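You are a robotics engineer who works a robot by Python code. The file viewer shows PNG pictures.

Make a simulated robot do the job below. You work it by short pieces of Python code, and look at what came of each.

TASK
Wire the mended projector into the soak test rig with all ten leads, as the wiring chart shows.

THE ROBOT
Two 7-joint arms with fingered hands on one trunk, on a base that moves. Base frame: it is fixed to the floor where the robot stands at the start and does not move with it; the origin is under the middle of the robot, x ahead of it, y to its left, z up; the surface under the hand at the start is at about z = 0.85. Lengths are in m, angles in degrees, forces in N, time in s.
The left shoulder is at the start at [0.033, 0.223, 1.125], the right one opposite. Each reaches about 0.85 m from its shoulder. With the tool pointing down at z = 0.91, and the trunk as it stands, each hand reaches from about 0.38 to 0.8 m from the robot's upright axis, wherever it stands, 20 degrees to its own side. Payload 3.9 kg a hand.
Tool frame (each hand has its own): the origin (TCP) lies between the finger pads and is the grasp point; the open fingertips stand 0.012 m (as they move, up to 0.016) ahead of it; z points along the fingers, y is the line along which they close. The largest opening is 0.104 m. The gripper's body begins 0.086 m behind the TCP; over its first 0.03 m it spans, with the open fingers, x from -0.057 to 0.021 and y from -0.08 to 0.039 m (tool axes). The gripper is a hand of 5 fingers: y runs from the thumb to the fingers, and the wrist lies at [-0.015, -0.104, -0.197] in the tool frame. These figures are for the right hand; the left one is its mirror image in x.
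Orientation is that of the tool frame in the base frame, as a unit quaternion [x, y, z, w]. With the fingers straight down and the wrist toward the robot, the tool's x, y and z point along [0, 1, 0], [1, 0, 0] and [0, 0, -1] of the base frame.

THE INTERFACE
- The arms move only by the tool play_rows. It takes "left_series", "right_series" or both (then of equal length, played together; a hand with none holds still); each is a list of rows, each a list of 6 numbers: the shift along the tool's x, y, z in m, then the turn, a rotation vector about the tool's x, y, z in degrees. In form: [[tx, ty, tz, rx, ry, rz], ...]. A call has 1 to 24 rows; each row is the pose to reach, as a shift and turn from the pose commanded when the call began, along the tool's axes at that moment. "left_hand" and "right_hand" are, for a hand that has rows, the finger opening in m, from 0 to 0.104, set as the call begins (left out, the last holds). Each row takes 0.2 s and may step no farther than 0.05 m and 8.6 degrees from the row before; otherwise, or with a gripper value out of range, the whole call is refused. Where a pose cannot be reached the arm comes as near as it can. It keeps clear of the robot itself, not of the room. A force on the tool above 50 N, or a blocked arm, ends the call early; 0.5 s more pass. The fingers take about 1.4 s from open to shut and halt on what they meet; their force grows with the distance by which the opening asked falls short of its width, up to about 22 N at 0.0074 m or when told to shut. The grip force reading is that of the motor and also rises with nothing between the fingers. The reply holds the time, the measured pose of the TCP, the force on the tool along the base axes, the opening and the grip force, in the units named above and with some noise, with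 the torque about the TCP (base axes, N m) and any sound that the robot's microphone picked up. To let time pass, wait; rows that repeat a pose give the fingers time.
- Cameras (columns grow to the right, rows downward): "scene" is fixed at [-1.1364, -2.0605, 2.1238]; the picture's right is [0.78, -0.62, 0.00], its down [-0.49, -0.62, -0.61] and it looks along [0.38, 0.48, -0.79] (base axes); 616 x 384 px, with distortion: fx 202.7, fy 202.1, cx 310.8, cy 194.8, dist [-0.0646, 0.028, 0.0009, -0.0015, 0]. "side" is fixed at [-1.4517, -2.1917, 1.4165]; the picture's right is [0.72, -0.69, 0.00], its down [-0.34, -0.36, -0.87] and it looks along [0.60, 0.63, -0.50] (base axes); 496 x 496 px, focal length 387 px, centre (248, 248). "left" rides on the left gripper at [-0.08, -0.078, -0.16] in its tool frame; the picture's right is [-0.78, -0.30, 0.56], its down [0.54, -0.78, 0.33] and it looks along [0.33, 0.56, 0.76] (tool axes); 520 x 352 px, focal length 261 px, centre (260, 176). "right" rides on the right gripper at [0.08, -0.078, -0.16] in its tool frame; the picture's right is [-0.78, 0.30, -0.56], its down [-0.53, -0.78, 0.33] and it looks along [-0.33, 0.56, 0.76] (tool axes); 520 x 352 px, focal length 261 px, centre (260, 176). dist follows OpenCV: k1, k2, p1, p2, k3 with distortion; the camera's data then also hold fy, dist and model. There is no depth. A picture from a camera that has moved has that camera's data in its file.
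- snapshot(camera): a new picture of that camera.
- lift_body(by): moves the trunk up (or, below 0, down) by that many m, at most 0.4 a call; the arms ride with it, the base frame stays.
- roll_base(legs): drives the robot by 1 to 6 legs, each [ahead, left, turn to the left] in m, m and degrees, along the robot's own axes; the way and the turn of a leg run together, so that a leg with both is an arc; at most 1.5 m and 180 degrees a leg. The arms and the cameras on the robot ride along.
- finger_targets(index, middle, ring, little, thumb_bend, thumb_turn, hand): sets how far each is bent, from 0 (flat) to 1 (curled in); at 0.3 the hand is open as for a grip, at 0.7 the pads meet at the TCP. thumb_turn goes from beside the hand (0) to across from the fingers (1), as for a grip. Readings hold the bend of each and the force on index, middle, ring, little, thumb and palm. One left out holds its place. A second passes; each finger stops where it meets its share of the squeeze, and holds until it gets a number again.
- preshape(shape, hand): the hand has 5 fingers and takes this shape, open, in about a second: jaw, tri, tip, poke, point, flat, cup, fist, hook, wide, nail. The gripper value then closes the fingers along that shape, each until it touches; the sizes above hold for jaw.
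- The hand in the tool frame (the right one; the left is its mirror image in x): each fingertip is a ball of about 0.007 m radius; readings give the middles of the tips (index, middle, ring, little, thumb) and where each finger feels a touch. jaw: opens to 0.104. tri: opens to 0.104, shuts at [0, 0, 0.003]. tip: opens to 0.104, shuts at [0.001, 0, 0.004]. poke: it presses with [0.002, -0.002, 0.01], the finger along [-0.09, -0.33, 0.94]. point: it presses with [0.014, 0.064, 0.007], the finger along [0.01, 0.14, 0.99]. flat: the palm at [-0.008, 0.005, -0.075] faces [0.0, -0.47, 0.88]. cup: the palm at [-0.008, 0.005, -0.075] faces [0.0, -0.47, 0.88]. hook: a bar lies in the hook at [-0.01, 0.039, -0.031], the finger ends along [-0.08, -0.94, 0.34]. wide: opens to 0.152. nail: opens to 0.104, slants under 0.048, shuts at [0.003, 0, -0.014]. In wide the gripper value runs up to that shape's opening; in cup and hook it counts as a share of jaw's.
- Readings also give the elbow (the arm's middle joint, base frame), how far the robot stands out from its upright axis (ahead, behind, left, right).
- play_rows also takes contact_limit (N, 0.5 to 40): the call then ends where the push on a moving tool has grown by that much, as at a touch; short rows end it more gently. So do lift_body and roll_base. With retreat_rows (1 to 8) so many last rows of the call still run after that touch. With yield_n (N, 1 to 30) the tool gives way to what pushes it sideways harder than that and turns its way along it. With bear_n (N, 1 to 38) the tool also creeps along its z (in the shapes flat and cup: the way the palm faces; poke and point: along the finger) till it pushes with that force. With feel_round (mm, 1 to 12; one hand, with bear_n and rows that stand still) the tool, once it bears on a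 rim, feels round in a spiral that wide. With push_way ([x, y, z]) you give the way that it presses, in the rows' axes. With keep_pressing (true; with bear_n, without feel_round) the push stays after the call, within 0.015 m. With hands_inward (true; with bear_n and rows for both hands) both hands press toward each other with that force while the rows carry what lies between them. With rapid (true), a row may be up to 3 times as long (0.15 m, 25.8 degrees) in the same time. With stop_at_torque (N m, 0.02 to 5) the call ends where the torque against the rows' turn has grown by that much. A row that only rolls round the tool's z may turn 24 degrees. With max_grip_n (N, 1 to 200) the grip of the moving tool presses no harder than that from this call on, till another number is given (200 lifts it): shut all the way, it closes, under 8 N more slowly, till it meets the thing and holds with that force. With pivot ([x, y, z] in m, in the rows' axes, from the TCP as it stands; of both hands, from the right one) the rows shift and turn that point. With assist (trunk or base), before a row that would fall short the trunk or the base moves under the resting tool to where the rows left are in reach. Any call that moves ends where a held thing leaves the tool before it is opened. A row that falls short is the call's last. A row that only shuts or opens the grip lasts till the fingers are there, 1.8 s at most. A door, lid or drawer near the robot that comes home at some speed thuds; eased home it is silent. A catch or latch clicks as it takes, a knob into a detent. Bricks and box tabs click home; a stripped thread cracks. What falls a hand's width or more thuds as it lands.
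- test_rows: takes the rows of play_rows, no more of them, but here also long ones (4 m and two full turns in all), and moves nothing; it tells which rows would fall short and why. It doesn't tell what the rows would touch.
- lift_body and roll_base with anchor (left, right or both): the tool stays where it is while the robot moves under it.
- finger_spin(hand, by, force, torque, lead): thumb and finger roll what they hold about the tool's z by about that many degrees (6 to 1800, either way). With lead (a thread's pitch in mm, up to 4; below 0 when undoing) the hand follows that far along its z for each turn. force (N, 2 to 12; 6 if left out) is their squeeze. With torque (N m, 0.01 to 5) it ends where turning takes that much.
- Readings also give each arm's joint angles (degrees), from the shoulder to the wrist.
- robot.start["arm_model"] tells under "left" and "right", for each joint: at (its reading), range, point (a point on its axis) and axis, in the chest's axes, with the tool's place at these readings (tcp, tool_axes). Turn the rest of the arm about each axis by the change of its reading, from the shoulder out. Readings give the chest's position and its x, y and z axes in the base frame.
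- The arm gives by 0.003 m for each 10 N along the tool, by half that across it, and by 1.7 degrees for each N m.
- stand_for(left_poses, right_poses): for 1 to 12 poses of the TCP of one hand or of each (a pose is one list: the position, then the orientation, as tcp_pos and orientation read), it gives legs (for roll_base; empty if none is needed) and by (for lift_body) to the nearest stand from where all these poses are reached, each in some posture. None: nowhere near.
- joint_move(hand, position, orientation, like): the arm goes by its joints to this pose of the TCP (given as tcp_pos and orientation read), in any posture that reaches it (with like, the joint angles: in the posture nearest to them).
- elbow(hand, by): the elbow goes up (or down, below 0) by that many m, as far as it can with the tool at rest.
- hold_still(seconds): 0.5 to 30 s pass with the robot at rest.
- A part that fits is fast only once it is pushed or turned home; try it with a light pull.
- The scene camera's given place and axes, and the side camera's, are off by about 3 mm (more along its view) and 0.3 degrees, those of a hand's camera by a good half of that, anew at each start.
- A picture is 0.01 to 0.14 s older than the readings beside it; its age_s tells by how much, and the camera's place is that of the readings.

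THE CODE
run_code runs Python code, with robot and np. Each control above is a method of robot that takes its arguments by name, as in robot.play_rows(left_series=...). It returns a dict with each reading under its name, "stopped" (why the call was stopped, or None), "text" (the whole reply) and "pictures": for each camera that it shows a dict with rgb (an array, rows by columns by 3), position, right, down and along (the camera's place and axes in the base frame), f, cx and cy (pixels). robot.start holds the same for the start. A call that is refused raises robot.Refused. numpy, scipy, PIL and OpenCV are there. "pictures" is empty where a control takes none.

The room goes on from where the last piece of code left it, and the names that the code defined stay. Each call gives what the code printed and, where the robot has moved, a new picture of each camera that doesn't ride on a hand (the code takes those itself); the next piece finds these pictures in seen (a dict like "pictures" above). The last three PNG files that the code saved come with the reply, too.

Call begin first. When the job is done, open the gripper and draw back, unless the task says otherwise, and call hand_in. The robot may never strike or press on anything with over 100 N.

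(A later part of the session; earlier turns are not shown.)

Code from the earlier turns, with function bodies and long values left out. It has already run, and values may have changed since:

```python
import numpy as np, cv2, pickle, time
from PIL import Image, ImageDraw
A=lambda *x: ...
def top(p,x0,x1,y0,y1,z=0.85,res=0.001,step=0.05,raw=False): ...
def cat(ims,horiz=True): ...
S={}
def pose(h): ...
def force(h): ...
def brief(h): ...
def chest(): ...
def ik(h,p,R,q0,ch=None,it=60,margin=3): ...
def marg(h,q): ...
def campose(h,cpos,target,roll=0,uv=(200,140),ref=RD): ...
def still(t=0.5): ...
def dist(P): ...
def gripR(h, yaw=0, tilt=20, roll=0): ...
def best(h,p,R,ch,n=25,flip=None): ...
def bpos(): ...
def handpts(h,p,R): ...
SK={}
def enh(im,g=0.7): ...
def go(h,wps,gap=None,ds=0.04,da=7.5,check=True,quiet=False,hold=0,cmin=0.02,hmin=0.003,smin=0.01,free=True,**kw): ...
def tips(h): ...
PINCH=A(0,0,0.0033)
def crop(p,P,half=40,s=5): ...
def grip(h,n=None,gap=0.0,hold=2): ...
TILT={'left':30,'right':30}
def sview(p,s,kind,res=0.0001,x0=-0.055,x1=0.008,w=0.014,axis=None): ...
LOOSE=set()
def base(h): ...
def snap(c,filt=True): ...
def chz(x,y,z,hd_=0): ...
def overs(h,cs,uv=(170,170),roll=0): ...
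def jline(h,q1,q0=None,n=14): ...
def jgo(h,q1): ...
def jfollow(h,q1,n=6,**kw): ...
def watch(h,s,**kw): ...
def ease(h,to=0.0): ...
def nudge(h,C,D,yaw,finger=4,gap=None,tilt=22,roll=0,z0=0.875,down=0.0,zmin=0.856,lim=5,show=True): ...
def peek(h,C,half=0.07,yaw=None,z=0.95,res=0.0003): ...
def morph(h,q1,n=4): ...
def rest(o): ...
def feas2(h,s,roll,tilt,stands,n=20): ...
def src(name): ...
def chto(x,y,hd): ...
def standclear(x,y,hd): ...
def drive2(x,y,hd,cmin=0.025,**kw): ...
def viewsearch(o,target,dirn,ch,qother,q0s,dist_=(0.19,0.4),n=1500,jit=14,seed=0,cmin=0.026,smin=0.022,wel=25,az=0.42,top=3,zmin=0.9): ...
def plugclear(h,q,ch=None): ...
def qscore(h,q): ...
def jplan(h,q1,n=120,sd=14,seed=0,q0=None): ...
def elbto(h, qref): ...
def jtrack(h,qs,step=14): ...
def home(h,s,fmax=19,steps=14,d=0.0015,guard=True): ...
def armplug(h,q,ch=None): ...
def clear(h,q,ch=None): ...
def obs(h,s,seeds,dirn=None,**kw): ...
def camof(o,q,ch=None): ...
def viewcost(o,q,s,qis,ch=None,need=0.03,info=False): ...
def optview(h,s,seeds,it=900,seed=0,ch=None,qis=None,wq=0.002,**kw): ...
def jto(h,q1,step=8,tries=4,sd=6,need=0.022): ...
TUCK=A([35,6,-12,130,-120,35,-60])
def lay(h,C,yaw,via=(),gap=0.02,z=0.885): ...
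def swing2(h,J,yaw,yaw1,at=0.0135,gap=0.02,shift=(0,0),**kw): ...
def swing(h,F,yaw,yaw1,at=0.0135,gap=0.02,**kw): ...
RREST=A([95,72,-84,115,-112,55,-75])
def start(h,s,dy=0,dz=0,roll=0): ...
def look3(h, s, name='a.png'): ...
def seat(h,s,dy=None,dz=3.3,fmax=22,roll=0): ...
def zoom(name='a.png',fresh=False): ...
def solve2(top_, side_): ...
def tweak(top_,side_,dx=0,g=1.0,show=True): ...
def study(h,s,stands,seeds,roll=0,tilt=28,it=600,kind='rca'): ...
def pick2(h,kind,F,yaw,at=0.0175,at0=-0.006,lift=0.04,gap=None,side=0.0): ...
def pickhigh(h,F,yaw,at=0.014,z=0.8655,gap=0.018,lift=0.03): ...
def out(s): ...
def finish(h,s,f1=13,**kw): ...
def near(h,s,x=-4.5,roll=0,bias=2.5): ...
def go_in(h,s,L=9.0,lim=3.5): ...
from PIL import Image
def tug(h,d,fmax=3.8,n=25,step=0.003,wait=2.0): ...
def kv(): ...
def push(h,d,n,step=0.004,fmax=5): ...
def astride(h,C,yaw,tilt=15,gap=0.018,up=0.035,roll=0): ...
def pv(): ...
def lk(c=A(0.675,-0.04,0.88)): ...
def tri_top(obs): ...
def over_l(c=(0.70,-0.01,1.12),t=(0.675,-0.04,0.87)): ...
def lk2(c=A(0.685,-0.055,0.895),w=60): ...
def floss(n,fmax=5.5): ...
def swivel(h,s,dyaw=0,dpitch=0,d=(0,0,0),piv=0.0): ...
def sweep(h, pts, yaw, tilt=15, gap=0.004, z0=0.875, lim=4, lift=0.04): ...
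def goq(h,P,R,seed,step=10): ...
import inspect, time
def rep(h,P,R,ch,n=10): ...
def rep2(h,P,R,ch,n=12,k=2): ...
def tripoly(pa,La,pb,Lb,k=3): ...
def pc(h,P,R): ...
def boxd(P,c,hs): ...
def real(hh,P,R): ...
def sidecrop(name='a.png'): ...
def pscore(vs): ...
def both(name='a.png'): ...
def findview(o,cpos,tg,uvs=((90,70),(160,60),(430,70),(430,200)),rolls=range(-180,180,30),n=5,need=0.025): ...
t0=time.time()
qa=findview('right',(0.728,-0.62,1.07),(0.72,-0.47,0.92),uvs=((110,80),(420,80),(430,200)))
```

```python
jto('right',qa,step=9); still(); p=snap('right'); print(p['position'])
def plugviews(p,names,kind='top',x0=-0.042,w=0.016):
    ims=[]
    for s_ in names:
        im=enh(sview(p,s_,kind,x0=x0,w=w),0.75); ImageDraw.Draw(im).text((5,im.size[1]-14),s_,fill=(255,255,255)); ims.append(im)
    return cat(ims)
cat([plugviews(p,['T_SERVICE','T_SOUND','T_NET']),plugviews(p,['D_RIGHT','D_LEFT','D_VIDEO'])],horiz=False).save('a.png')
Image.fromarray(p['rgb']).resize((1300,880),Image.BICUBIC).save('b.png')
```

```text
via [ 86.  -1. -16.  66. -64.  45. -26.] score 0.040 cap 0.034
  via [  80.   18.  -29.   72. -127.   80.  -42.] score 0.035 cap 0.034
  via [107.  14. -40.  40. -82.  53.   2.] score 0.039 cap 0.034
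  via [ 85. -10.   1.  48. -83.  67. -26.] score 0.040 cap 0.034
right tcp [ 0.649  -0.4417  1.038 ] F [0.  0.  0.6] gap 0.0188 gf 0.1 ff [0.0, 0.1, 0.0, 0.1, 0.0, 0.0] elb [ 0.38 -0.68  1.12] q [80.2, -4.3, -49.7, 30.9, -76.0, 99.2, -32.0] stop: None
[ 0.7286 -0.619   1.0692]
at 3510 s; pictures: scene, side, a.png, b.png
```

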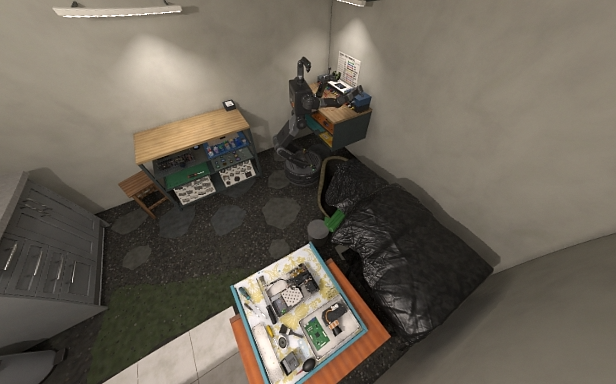

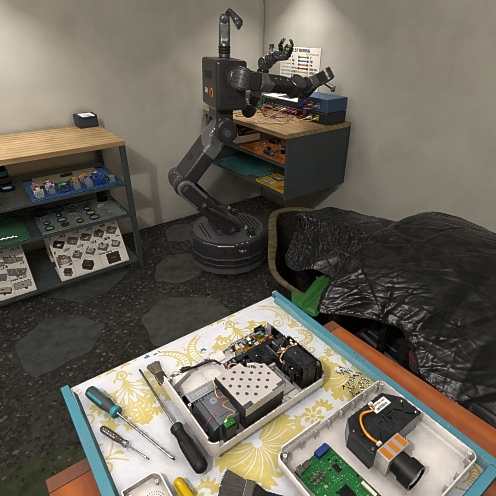

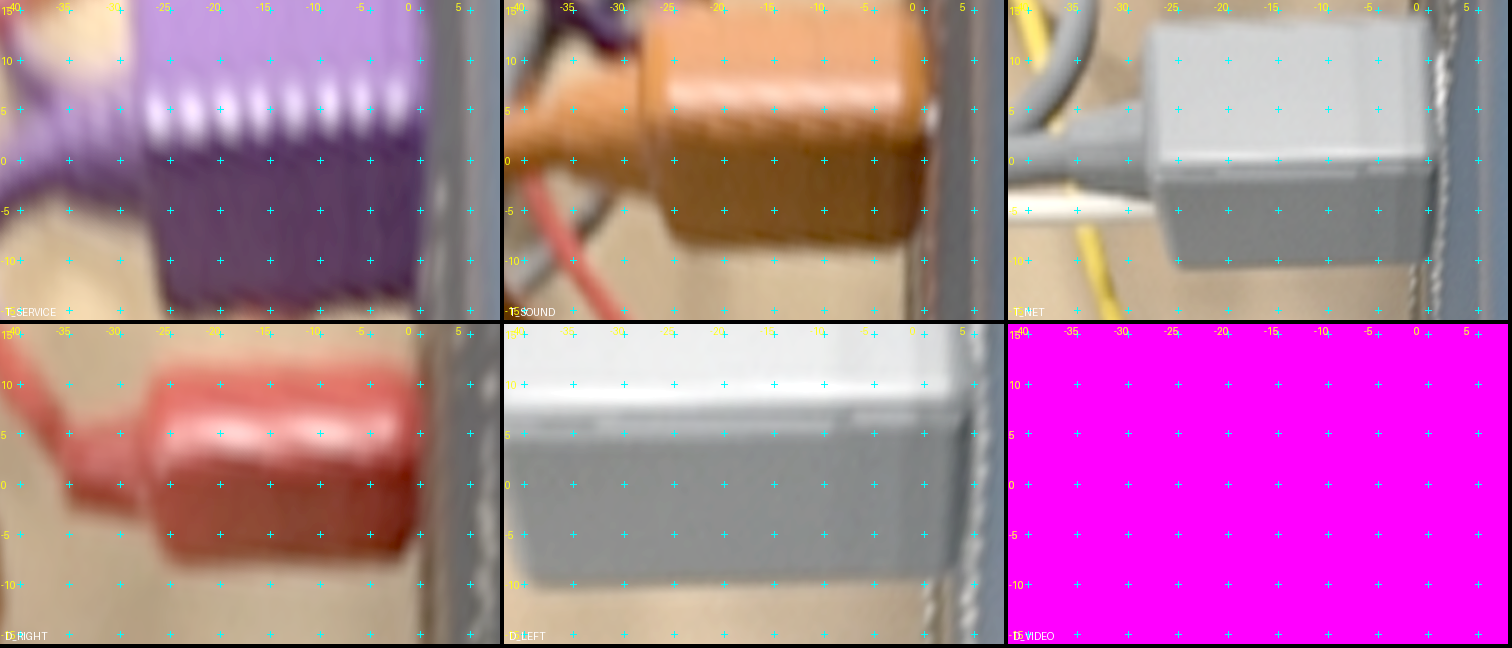

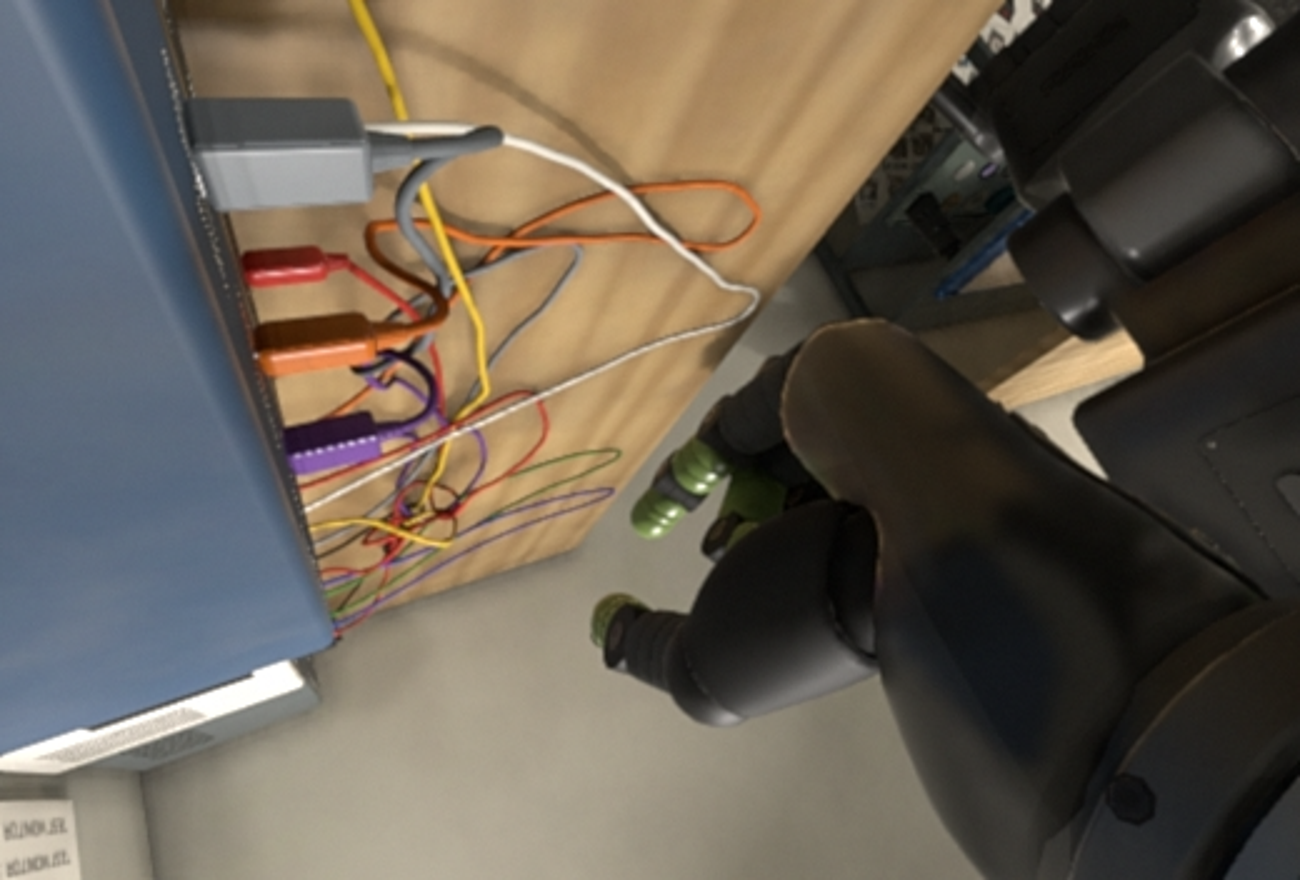

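```python
qa=findview('right',(0.726,-0.665,1.04),(0.72,-0.49,0.884),uvs=((110,70),(90,90),(130,50)),rolls=range(110,181,10))
jto('right',qa,step=8); still(); p=snap('right'); print(p['position'])
plugviews(p,['D_RIGHT','D_LEFT','D_VIDEO']).save('a.png')
Image.fromarray(p['rgb']).resize((1300,880),Image.BICUBIC).save('b.png')
```

```text
[ 81.  -4. -47.  21. -73. 100. -34.] (110, 70) 160 0.044
    [ 78.  -1. -46.  28. -73.  95. -33.] (130, 50) 160 0.044
    [ 77.   0. -48.  30. -74. 101. -40.] (110, 70) 150 0.044
  via [ 81.  -5. -45.  26. -78. 102. -25.] score 0.038 cap 0.037
right tcp [ 0.67   -0.4783  1.0302] F [0.4 0.3 0.3] gap 0.0188 gf 0.0 ff [0.1, 0.0, 0.0, 0.0, 0.0, 0.0] elb [ 0.37 -0.69  1.14] q [82.6, -2.8, -58.6, 20.7, -62.2, 97.8, -34.8] stop: None
[ 0.7285 -0.6646  1.0394]
at 3514 s; pictures: scene, side, a.png, b.png
```

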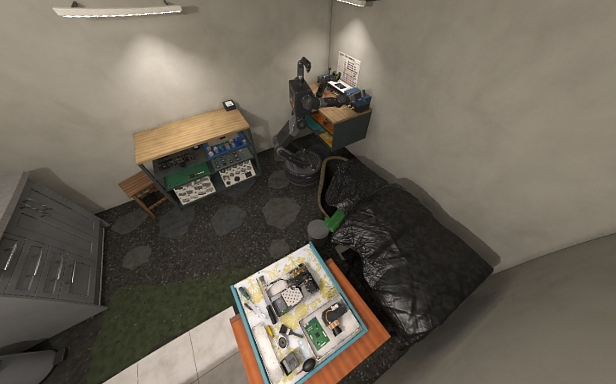

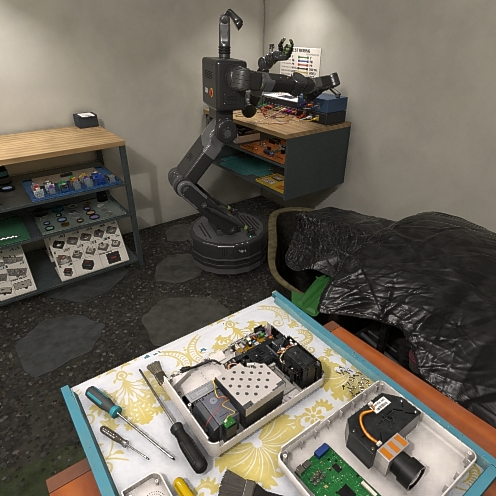

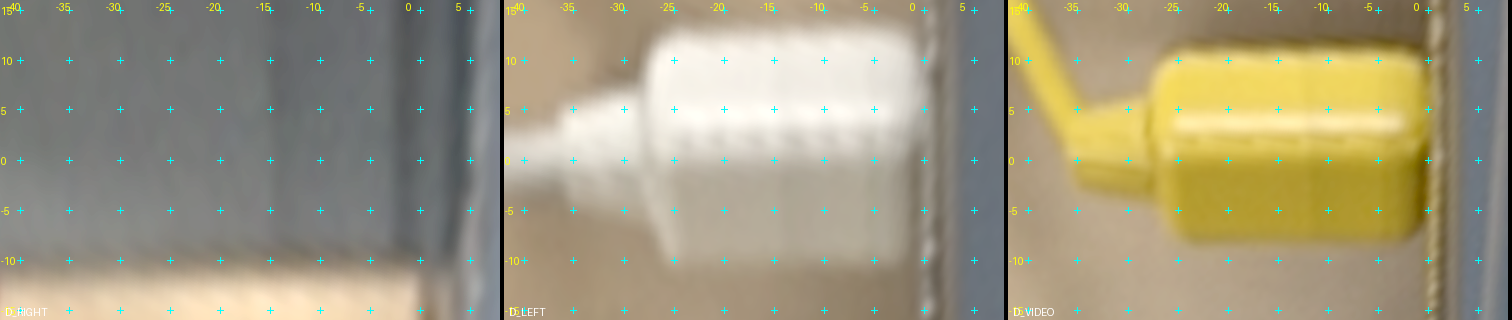

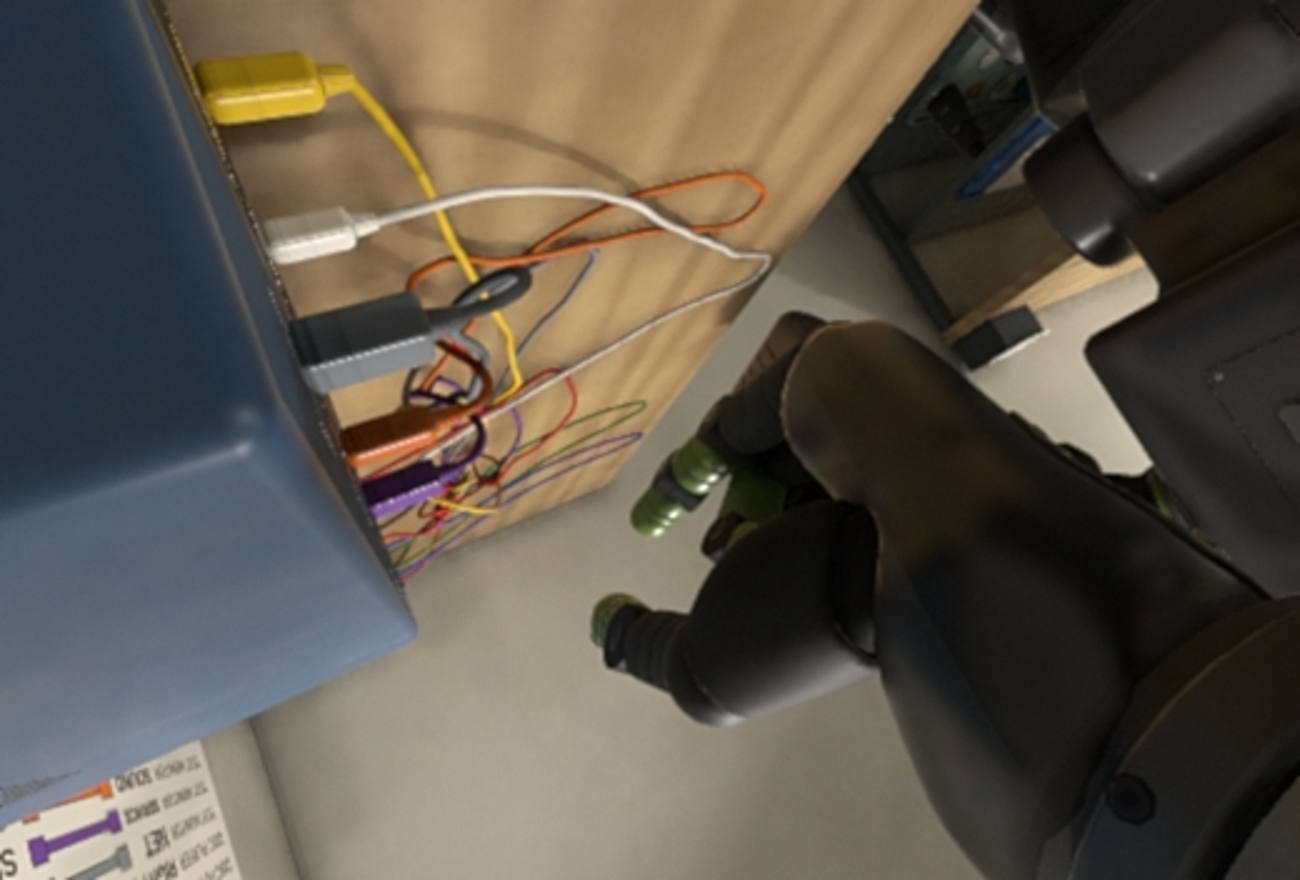

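```python
jto('right',A(RREST),step=10)
b=bpos(); drive2(b[0],b[1],20); drive2(0.225,-0.40,20)
PV=[]
qa=findview('left',(0.771,-0.19,1.07),(0.765,-0.19,0.884),uvs=((400,90),(420,130),(330,60)),rolls=range(-180,180,20))
if qa is not None:
    jto('left',qa,step=10); still(); p=snap('left'); PV.append(p); print(p['position'])
    enh(top(p,0.725,0.785,-0.29,-0.07,z=0.8834,res=0.00015,step=0.01),0.75).save('a.png'); Image.fromarray(p['rgb']).resize((1300,880),Image.BICUBIC).save('b.png')
```

```text
via [ 89.  35. -71.  68. -87.  76. -55.] score 0.051 cap 0.041
right tcp [ 0.5301 -0.8005  1.0877] F [-0.1  0.7  0. ] gap 0.0188 gf 0.2 ff [0.0, 0.0, 0.1, 0.1, 0.0, 0.1] elb [ 0.09 -0.96  1.19] q [93.4, 71.9, -82.3, 115.6, -112.6, 55.7, -74.2] stop: None
   left clear 0.028 tcp [ 0.438 -0.32   1.341] elb [ 0.23 -0.09  0.94]
   right clear 0.083 tcp [ 0.668 -0.481  1.087] elb [ 0.4  -0.87  1.19]
base [ 0.0879 -0.415  20.45  ] None [0.555, 0.37, 0.329, 0.599]
   left clear 0.032 tcp [ 0.575 -0.306  1.341] elb [ 0.36 -0.07  0.94]
   right clear 0.064 tcp [ 0.804 -0.467  1.088] elb [ 0.54 -0.85  1.19]
base [ 0.2267 -0.4036 20.05  ] None [0.555, 0.37, 0.329, 0.599]
at 3531 s; pictures: scene, side
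```

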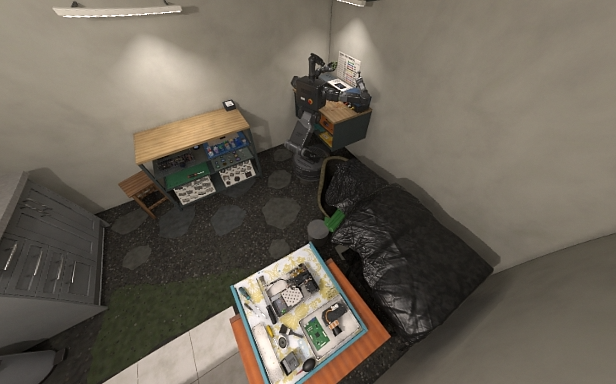

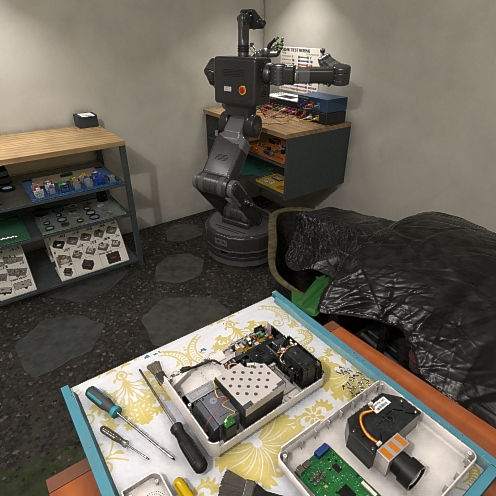

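```python
cands_={}
for c,t in [((0.771,-0.26,1.08),(0.765,-0.20,0.884)),((0.771,-0.14,1.06),(0.765,-0.05,0.884)),((0.771,-0.06,1.06),(0.765,0.03,0.884))]:
    print(c); cands_[c]=findview('right',c,t,uvs=((110,70),(90,110),(150,50)),rolls=range(60,241,20))
```

```text
(0.771, -0.26, 1.08)
    [ 93.  20. -99.  86. -70.  60. -13.] (150, 50) 100 0.063
    [ 80.  20. -80.  86. -85.  73. -10.] (150, 50) 100 0.063
    [ 78.  19. -77.  86. -87.  76. -10.] (150, 50) 100 0.063
(0.771, -0.14, 1.06)
    [ 80.  -6. -79.  52. -84.  60.  -7.] (150, 50) 120 0.067
    [ 78.  -6. -75.  52. -88.  63.  -7.] (150, 50) 120 0.067
    [ 78.  -7. -73.  52. -90.  63.  -7.] (150, 50) 120 0.067
(0.771, -0.06, 1.06)
at 3531 s; pictures: none, as the robot has not moved
```

```python
ks=list(cands_); PV=[]
for k in ks[:2]:
    jto('right',cands_[k],step=10); still(); p=snap('right'); PV.append(p); print(p['position'])
cat([plugviews(PV[0],['P_SOUND','P_SERVICE','P_RIGHT']),plugviews(PV[0],['P_LEFT','P_VIDEO','P_NET']),plugviews(PV[1],['P_VIDEO','P_NET','P_DIGITAL']),plugviews(PV[1],['P_PR','P_PB','P_Y'])],horiz=False).save('a.png')
cat([Image.fromarray(p['rgb']).resize((910,616),Image.BICUBIC) for p in PV]).save('b.png')
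```

```text
via [108.  37. -92. 103. -94.  42. -43.] score 0.058 cap 0.045
right tcp [ 0.6495 -0.1685  0.9573] F [ 0.1 -0.1  0.1] gap 0.0188 gf 0.2 ff [0.0, 0.0, 0.0, 0.1, 0.1, 0.1] elb [ 0.65 -0.59  1.19] q [94.5, 20.0, -100.4, 86.6, -68.8, 58.7, -13.2] stop: None
[ 0.7702 -0.2612  1.0807]
  via [ 87.   7. -90.  69. -76.  60. -10.] score 0.066 cap 0.045
right tcp [0.6681 0.0013 0.968 ] F [ 0.5 -0.  -0.8] gap 0.0188 gf 0.0 ff [0.1, 0.0, 0.0, 0.0, 0.0, 0.1] elb [ 0.6  -0.45  1.11] q [79.9, -6.3, -77.6, 51.7, -85.2, 61.1, -6.7] stop: None
[ 0.7712 -0.1377  1.0603]
at 3552 s; pictures: scene, side, a.png, b.png
```

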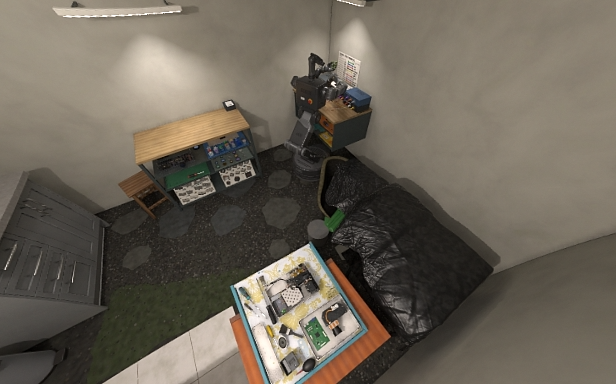

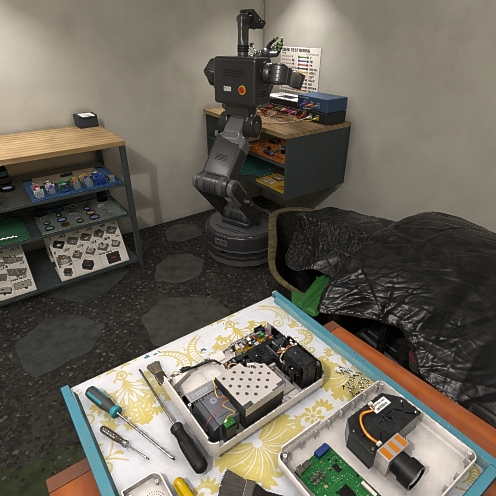

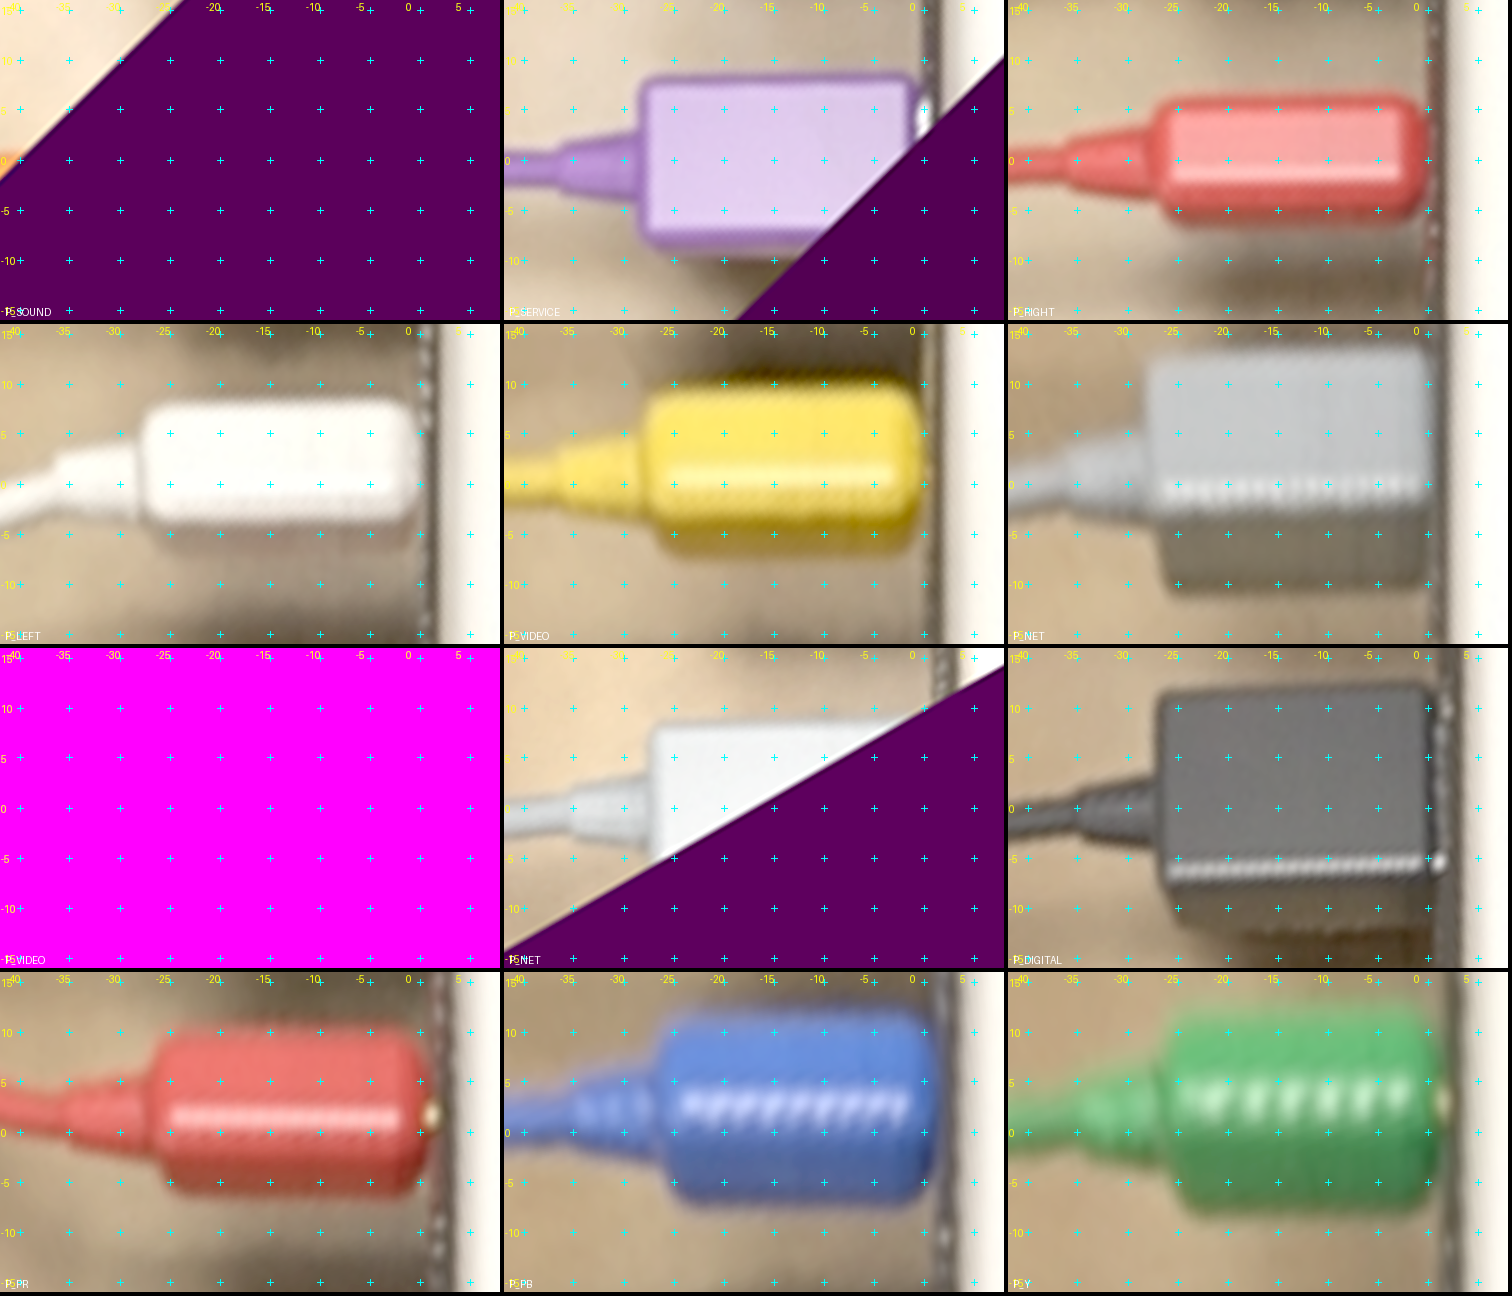

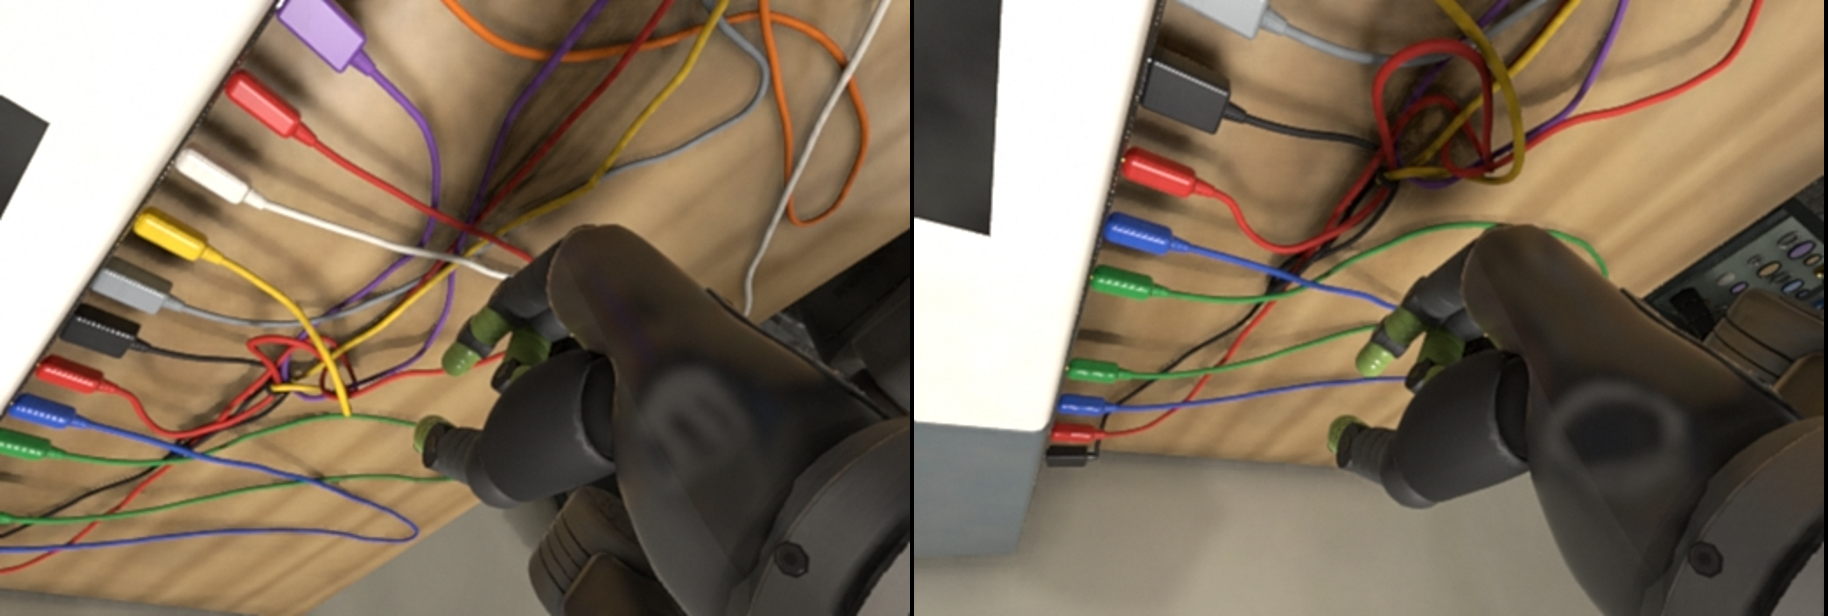

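```python
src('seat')
f_=seat; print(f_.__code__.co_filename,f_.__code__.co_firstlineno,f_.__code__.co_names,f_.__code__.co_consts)
print(PINCH, tips('left'))
```

```text
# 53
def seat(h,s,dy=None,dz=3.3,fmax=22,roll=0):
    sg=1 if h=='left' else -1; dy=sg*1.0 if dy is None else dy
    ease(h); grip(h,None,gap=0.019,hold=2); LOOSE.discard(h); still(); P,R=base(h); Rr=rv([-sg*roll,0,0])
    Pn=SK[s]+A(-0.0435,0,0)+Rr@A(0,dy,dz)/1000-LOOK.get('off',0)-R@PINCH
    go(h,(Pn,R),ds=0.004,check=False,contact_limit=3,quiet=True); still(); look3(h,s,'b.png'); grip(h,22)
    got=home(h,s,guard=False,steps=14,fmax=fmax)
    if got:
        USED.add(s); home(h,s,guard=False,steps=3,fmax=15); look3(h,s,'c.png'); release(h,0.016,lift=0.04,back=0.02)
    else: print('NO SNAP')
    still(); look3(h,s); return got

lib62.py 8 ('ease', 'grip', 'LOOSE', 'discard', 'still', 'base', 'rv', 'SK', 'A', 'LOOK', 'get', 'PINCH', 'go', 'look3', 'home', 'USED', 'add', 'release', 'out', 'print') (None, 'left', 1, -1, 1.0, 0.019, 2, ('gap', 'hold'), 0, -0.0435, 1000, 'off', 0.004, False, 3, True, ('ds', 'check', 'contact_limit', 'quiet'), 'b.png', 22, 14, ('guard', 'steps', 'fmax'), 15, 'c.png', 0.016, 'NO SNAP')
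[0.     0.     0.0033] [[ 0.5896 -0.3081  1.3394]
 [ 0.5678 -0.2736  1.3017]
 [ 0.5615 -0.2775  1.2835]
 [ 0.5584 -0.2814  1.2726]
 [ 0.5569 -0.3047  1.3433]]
at 3552 s; pictures: none, as the robot has not moved
```

```python
jto('right',A(RREST),step=10)
h='left'; TILT[h]=27; OFF=A(-0.002,0.0003,-0.0006)
def gappose(y):
    R=gripR('left',0,18); return A(0.742,y+0.062,0.945),R
P,R=gappose(SK['P_PR'][1]); goq(h,P+A(-0.02,0,0.03),R,A([100,31,-123,90,-128,74,-24])); brief(h)
def gapview(names,y):
    P,R=gappose(y); p0,R0=base('left')
    w=[(A(p0[0],p0[1],max(p0[2],0.945)),R0),(P,R)]
    go('left',w,gap=0.019,quiet=True,contact_limit=5); still(); p=snap('left'); p['position']=p['position']+OFF*0
    return plugviews(p,names),p
ref,p=gapview(['P_DIGITAL','P_PR','P_PB'],SK['P_PR'][1]); print(p['position']); ref.save('a.png'); Image.fromarray(p['rgb']).resize((1040,704)).save('b.png')
```

```text
via [  88.   32.  -77.   84. -102.   60.  -33.] score 0.048 cap 0.045
right tcp [ 0.8053 -0.4676  1.0904] F [ 0.1 -0.5  0.4] gap 0.0188 gf 0.0 ff [0.0, 0.1, 0.0, 0.0, 0.0, 0.1] elb [ 0.53 -0.85  1.19] q [92.8, 72.0, -81.0, 115.6, -112.5, 56.2, -75.0] stop: None
target [ 109.   30. -121.   83. -114.   77.  -47.] 0.0 26
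  via [ 91.  18. -74. 113. -99.  62. -36.] score 0.037 cap 0.033
left tcp [0.7228 0.0517 0.9755] F [0.1 0.1 0.2] gap 0.018 gf 0.0 ff [0.0, 0.0, 0.0, 0.0, 0.0, 0.1] elb [0.38 0.05 1.26] q [110.0, 30.7, -122.0, 83.4, -113.1, 76.6, -46.2] stop: None
left tcp [0.7217 0.0515 0.9745] F [-0.3 -0.1 -0.1] gap 0.018 gf 0.0 ff [0.0, 0.0, 0.0, 0.0, 0.1, 0.1] elb [0.38 0.05 1.26] q [109.9, 30.7, -122.0, 83.6, -113.2, 76.6, -46.1] stop: None
[ 0.7685 -0.0266  1.1199]
at 3587 s; pictures: scene, side, a.png, b.png
```

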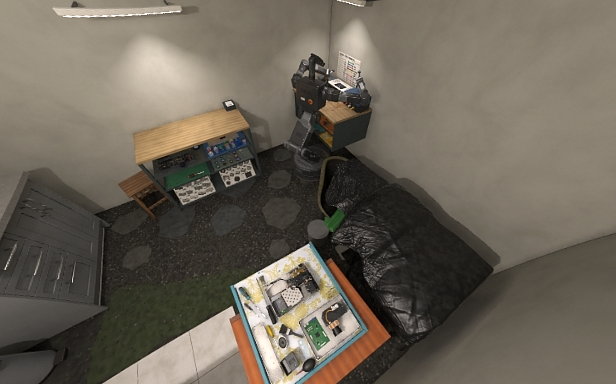

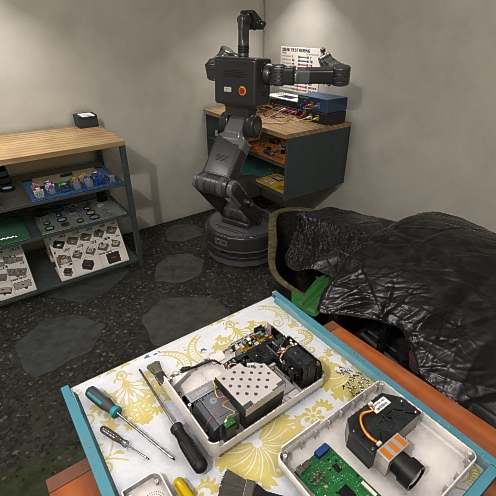

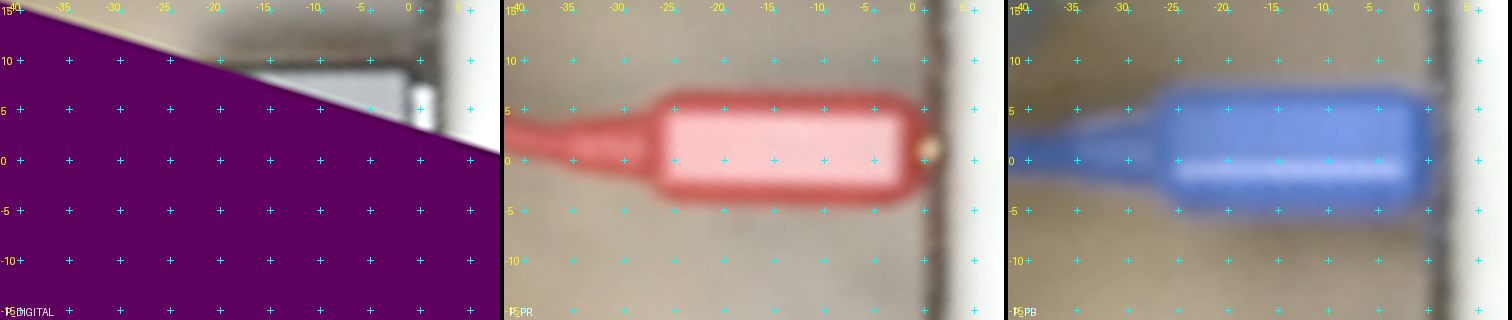

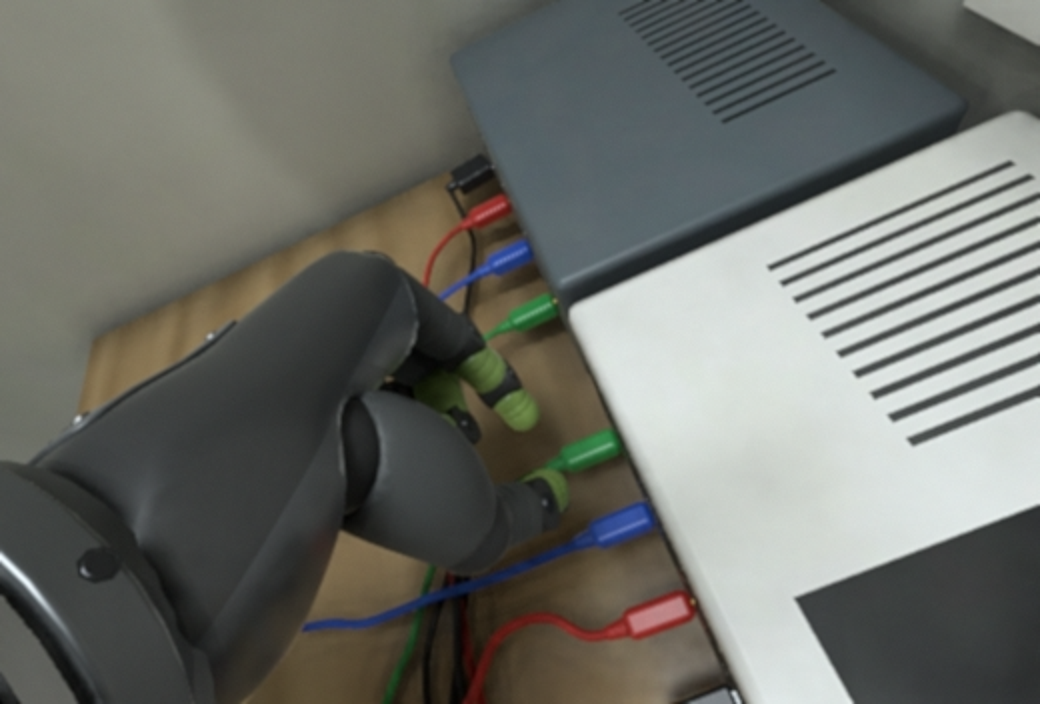

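```python
refD,p=gapview(['P_NET','P_DIGITAL','P_PR'],SK['P_NET'][1]+0.012)
refS,p2=gapview(['P_SOUND','P_SERVICE','P_RIGHT'],SK['P_SOUND'][1]+0.012); brief(h)
cat([refD,refS],horiz=False).save('a.png')
```

```text
left tcp [ 0.7412 -0.195   0.9452] F [-0.4  0.5 -0.7] gap 0.018 gf 0.1 ff [0.0, 0.0, 0.1, 0.0, 0.0, 0.0] elb [ 0.47 -0.09  1.23] q [103.3, 1.6, -114.5, 79.2, -108.0, 91.7, -25.7] stop: None
at 3599 s; pictures: scene, side, a.png
```

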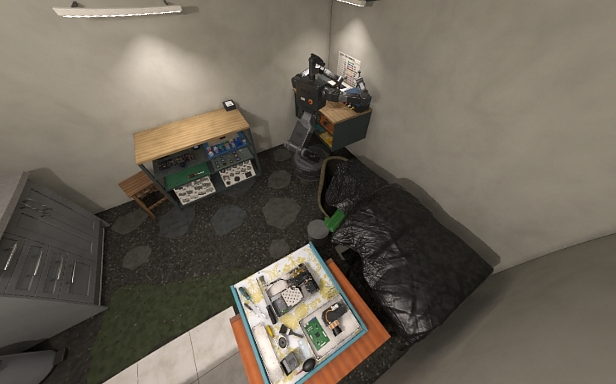

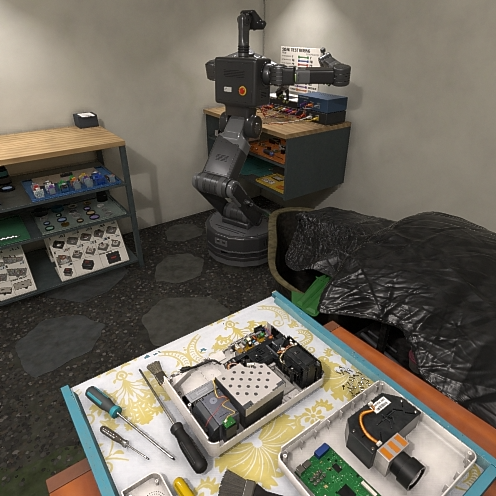

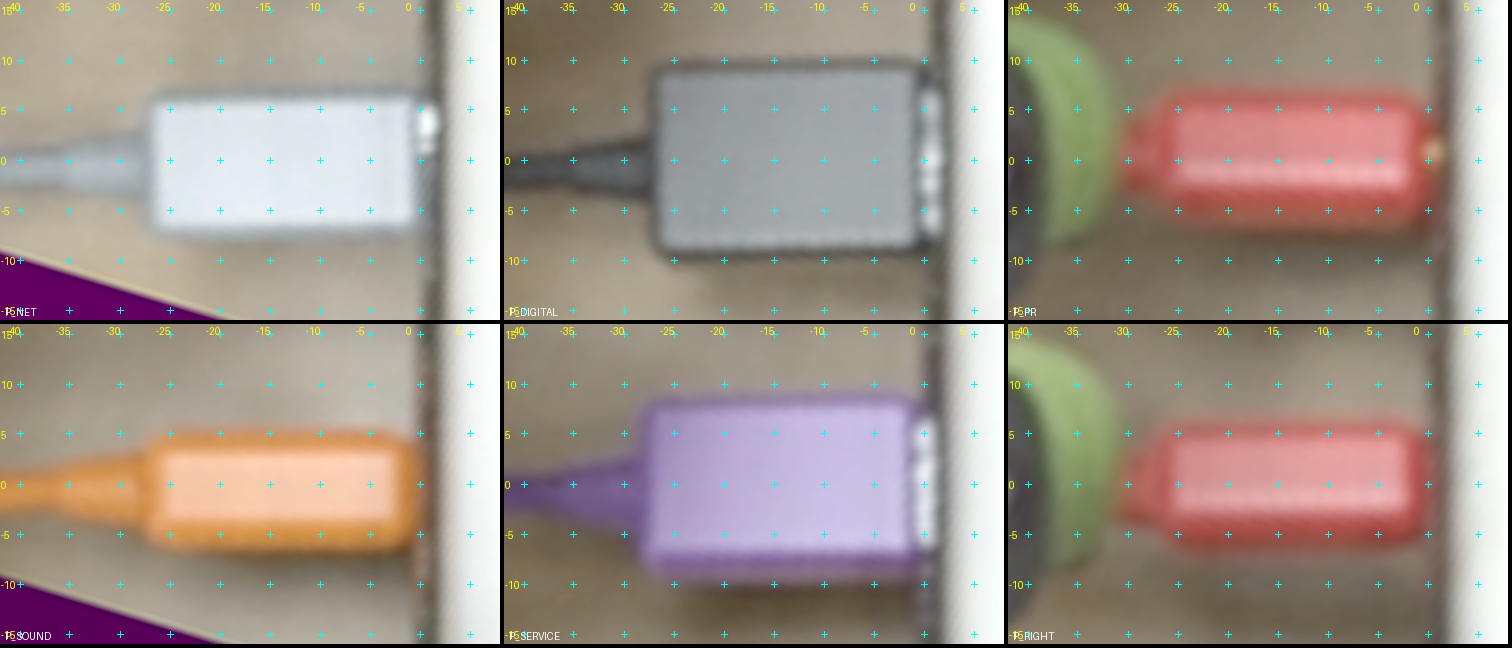

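```python
def behind(s,off=(-0.0006,0,-0.0006),tilt=27,gap=0.016,x=-0.0385):
    R=gripR('left',0,tilt); Pn=SK[s]+A(x,0.0008,0.0028)-A(off)-R@PINCH; p0,R0=base('left')
    go('left',[(A(Pn[0],Pn[1],0.935),R)],gap=gap,quiet=True,contact_limit=5,cmin=0.012)
    r=go('left',[(Pn+A(0,0,0.015),R),(Pn,R)],ds=0.004,check=False,contact_limit=3,quiet=True); still(); brief('left')
    c=snap('left'); return r['stopped'],crop(c,SK[s]+A(-0.025,0,0),40,5)
def press(s,fmax=14,steps=9):
    h='left'; LOOSE.add(h); grip(h,6); grip(h,16); c0=snap(h)
    for i in range(steps):
        P,R=base(h); r=go(h,(P+A(0.0013,0,0),R),check=False,free=False,quiet=True,hold=2); F=force(h)
        print(i,((pose(h)[0]-SK[s])*1000).round(1),F.round(1),S[h+'_gripper_force'])
        if -F[0]>fmax or abs(F[1])>5 or abs(F[2])>5 or r['stopped']: break
    c1=snap(h); return cat([crop(c,SK[s]+A(-0.025,0,0),40,5) for c in (c0,c1)])
def letgo():
    h='left'
    for i in range(4):
        still(); F=force(h)
        if F[0]>-2.5: break
        P,R=base(h); go(h,(P+A((F[0]+1)*0.00045,0,0),R),check=False,free=False,quiet=True,hold=1)
    grip(h,None,gap=0.017,hold=4); still(1.0); LOOSE.discard(h); P,R=base(h); brief(h)
    for k in range(2):
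        r=go(h,[(P+A(-0.002,0,0.014),R),(P+A(-0.004,0,0.05),R)][k:],ds=0.006,check=False,contact_limit=5,quiet=True)
        if not r['stopped']: break
s='P_SERVICE'; st,im=behind(s); im.save('a.png'); print(st)
```

```text
left tcp [ 0.7339 -0.2325  0.8903] F [0.6 0.4 0. ] gap 0.0147 gf 0.2 ff [0.0, 0.1, 0.0, 0.1, 0.1, 0.1] elb [ 0.48 -0.1   1.18] q [93.9, -0.8, -114.1, 83.0, -122.1, 92.5, -11.5] stop: None
None
at 3605 s; pictures: scene, side, a.png
```

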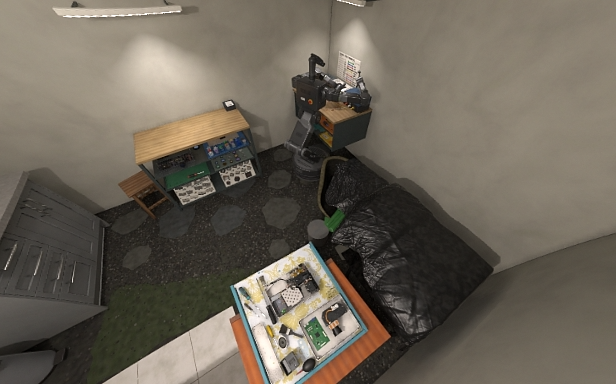

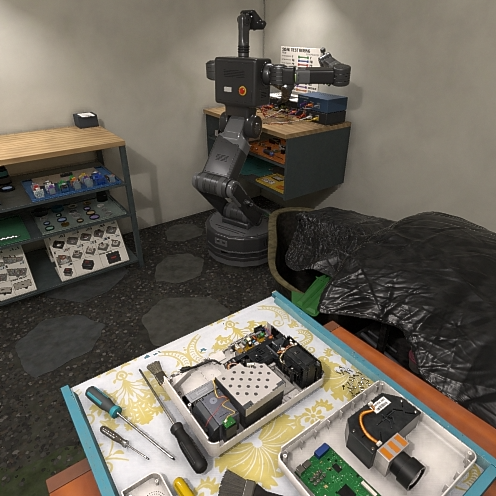

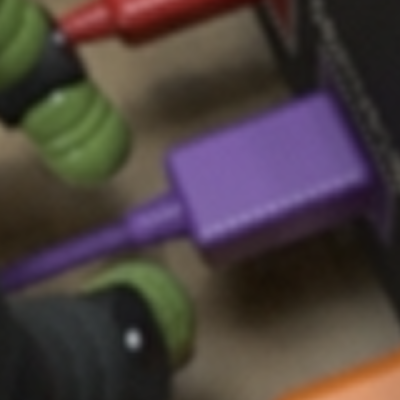

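```python
def press(s,fmax=14,steps=10,gap=0.003):
    h='left'; LOOSE.add(h); grip(h,22,gap=gap,hold=3); c0=snap(h)
    for i in range(steps):
        P,R=base(h); r=go(h,(P+A(0.0014,0,0),R),check=False,free=False,quiet=True,hold=2); F=force(h)
        print(i,((pose(h)[0]-SK[s])*1000).round(1),F.round(1),S[h+'_gripper_force'],'HEARD' if 'heard' in r['text'] else '')
        if -F[0]>fmax or abs(F[1])>5 or abs(F[2])>5 or r['stopped']: break
    c1=snap(h); return cat([crop(c,SK[s]+A(-0.025,0,0),40,5) for c in (c0,c1)])
P,R=base(h); go(h,(P+A(0.002,0,0),R),check=False,quiet=True,contact_limit=3)
press(s).save('a.png')
```

```text
left tcp [ 0.7366 -0.2307  0.8902] F [ 0.  -0.3  0.3] gap 0.0005 gf 1.1 ff [0.2, 0.0, 0.0, 0.0, 0.1, 0.1] elb [ 0.49 -0.1   1.18] q [93.8, -1.0, -114.1, 82.4, -122.1, 92.3, -11.8] stop: None
0 [-36.4  -0.8   6.2] [-3.9 -0.9  0.1] 0.6 
1 [-36.3  -1.1   6.2] [-3.4 -0.2  0. ] 0.8 
2 [-35.8   0.4   5.9] [-5.4  0.7  0.7] 0.9 
3 [-35.3   0.2   5.8] [-7.9  0.7  2. ] 0.3 
4 [-34.9   1.2   5.3] [-9.3  1.3  1.1] 0.2 
5 [-34.6   0.8   5.4] [-10.8   1.2   0.6] 0.5 
6 [-34.7   0.5   5.5] [-14.4   1.3   0.5] 0.9
at 3612 s; pictures: scene, side, a.png
```

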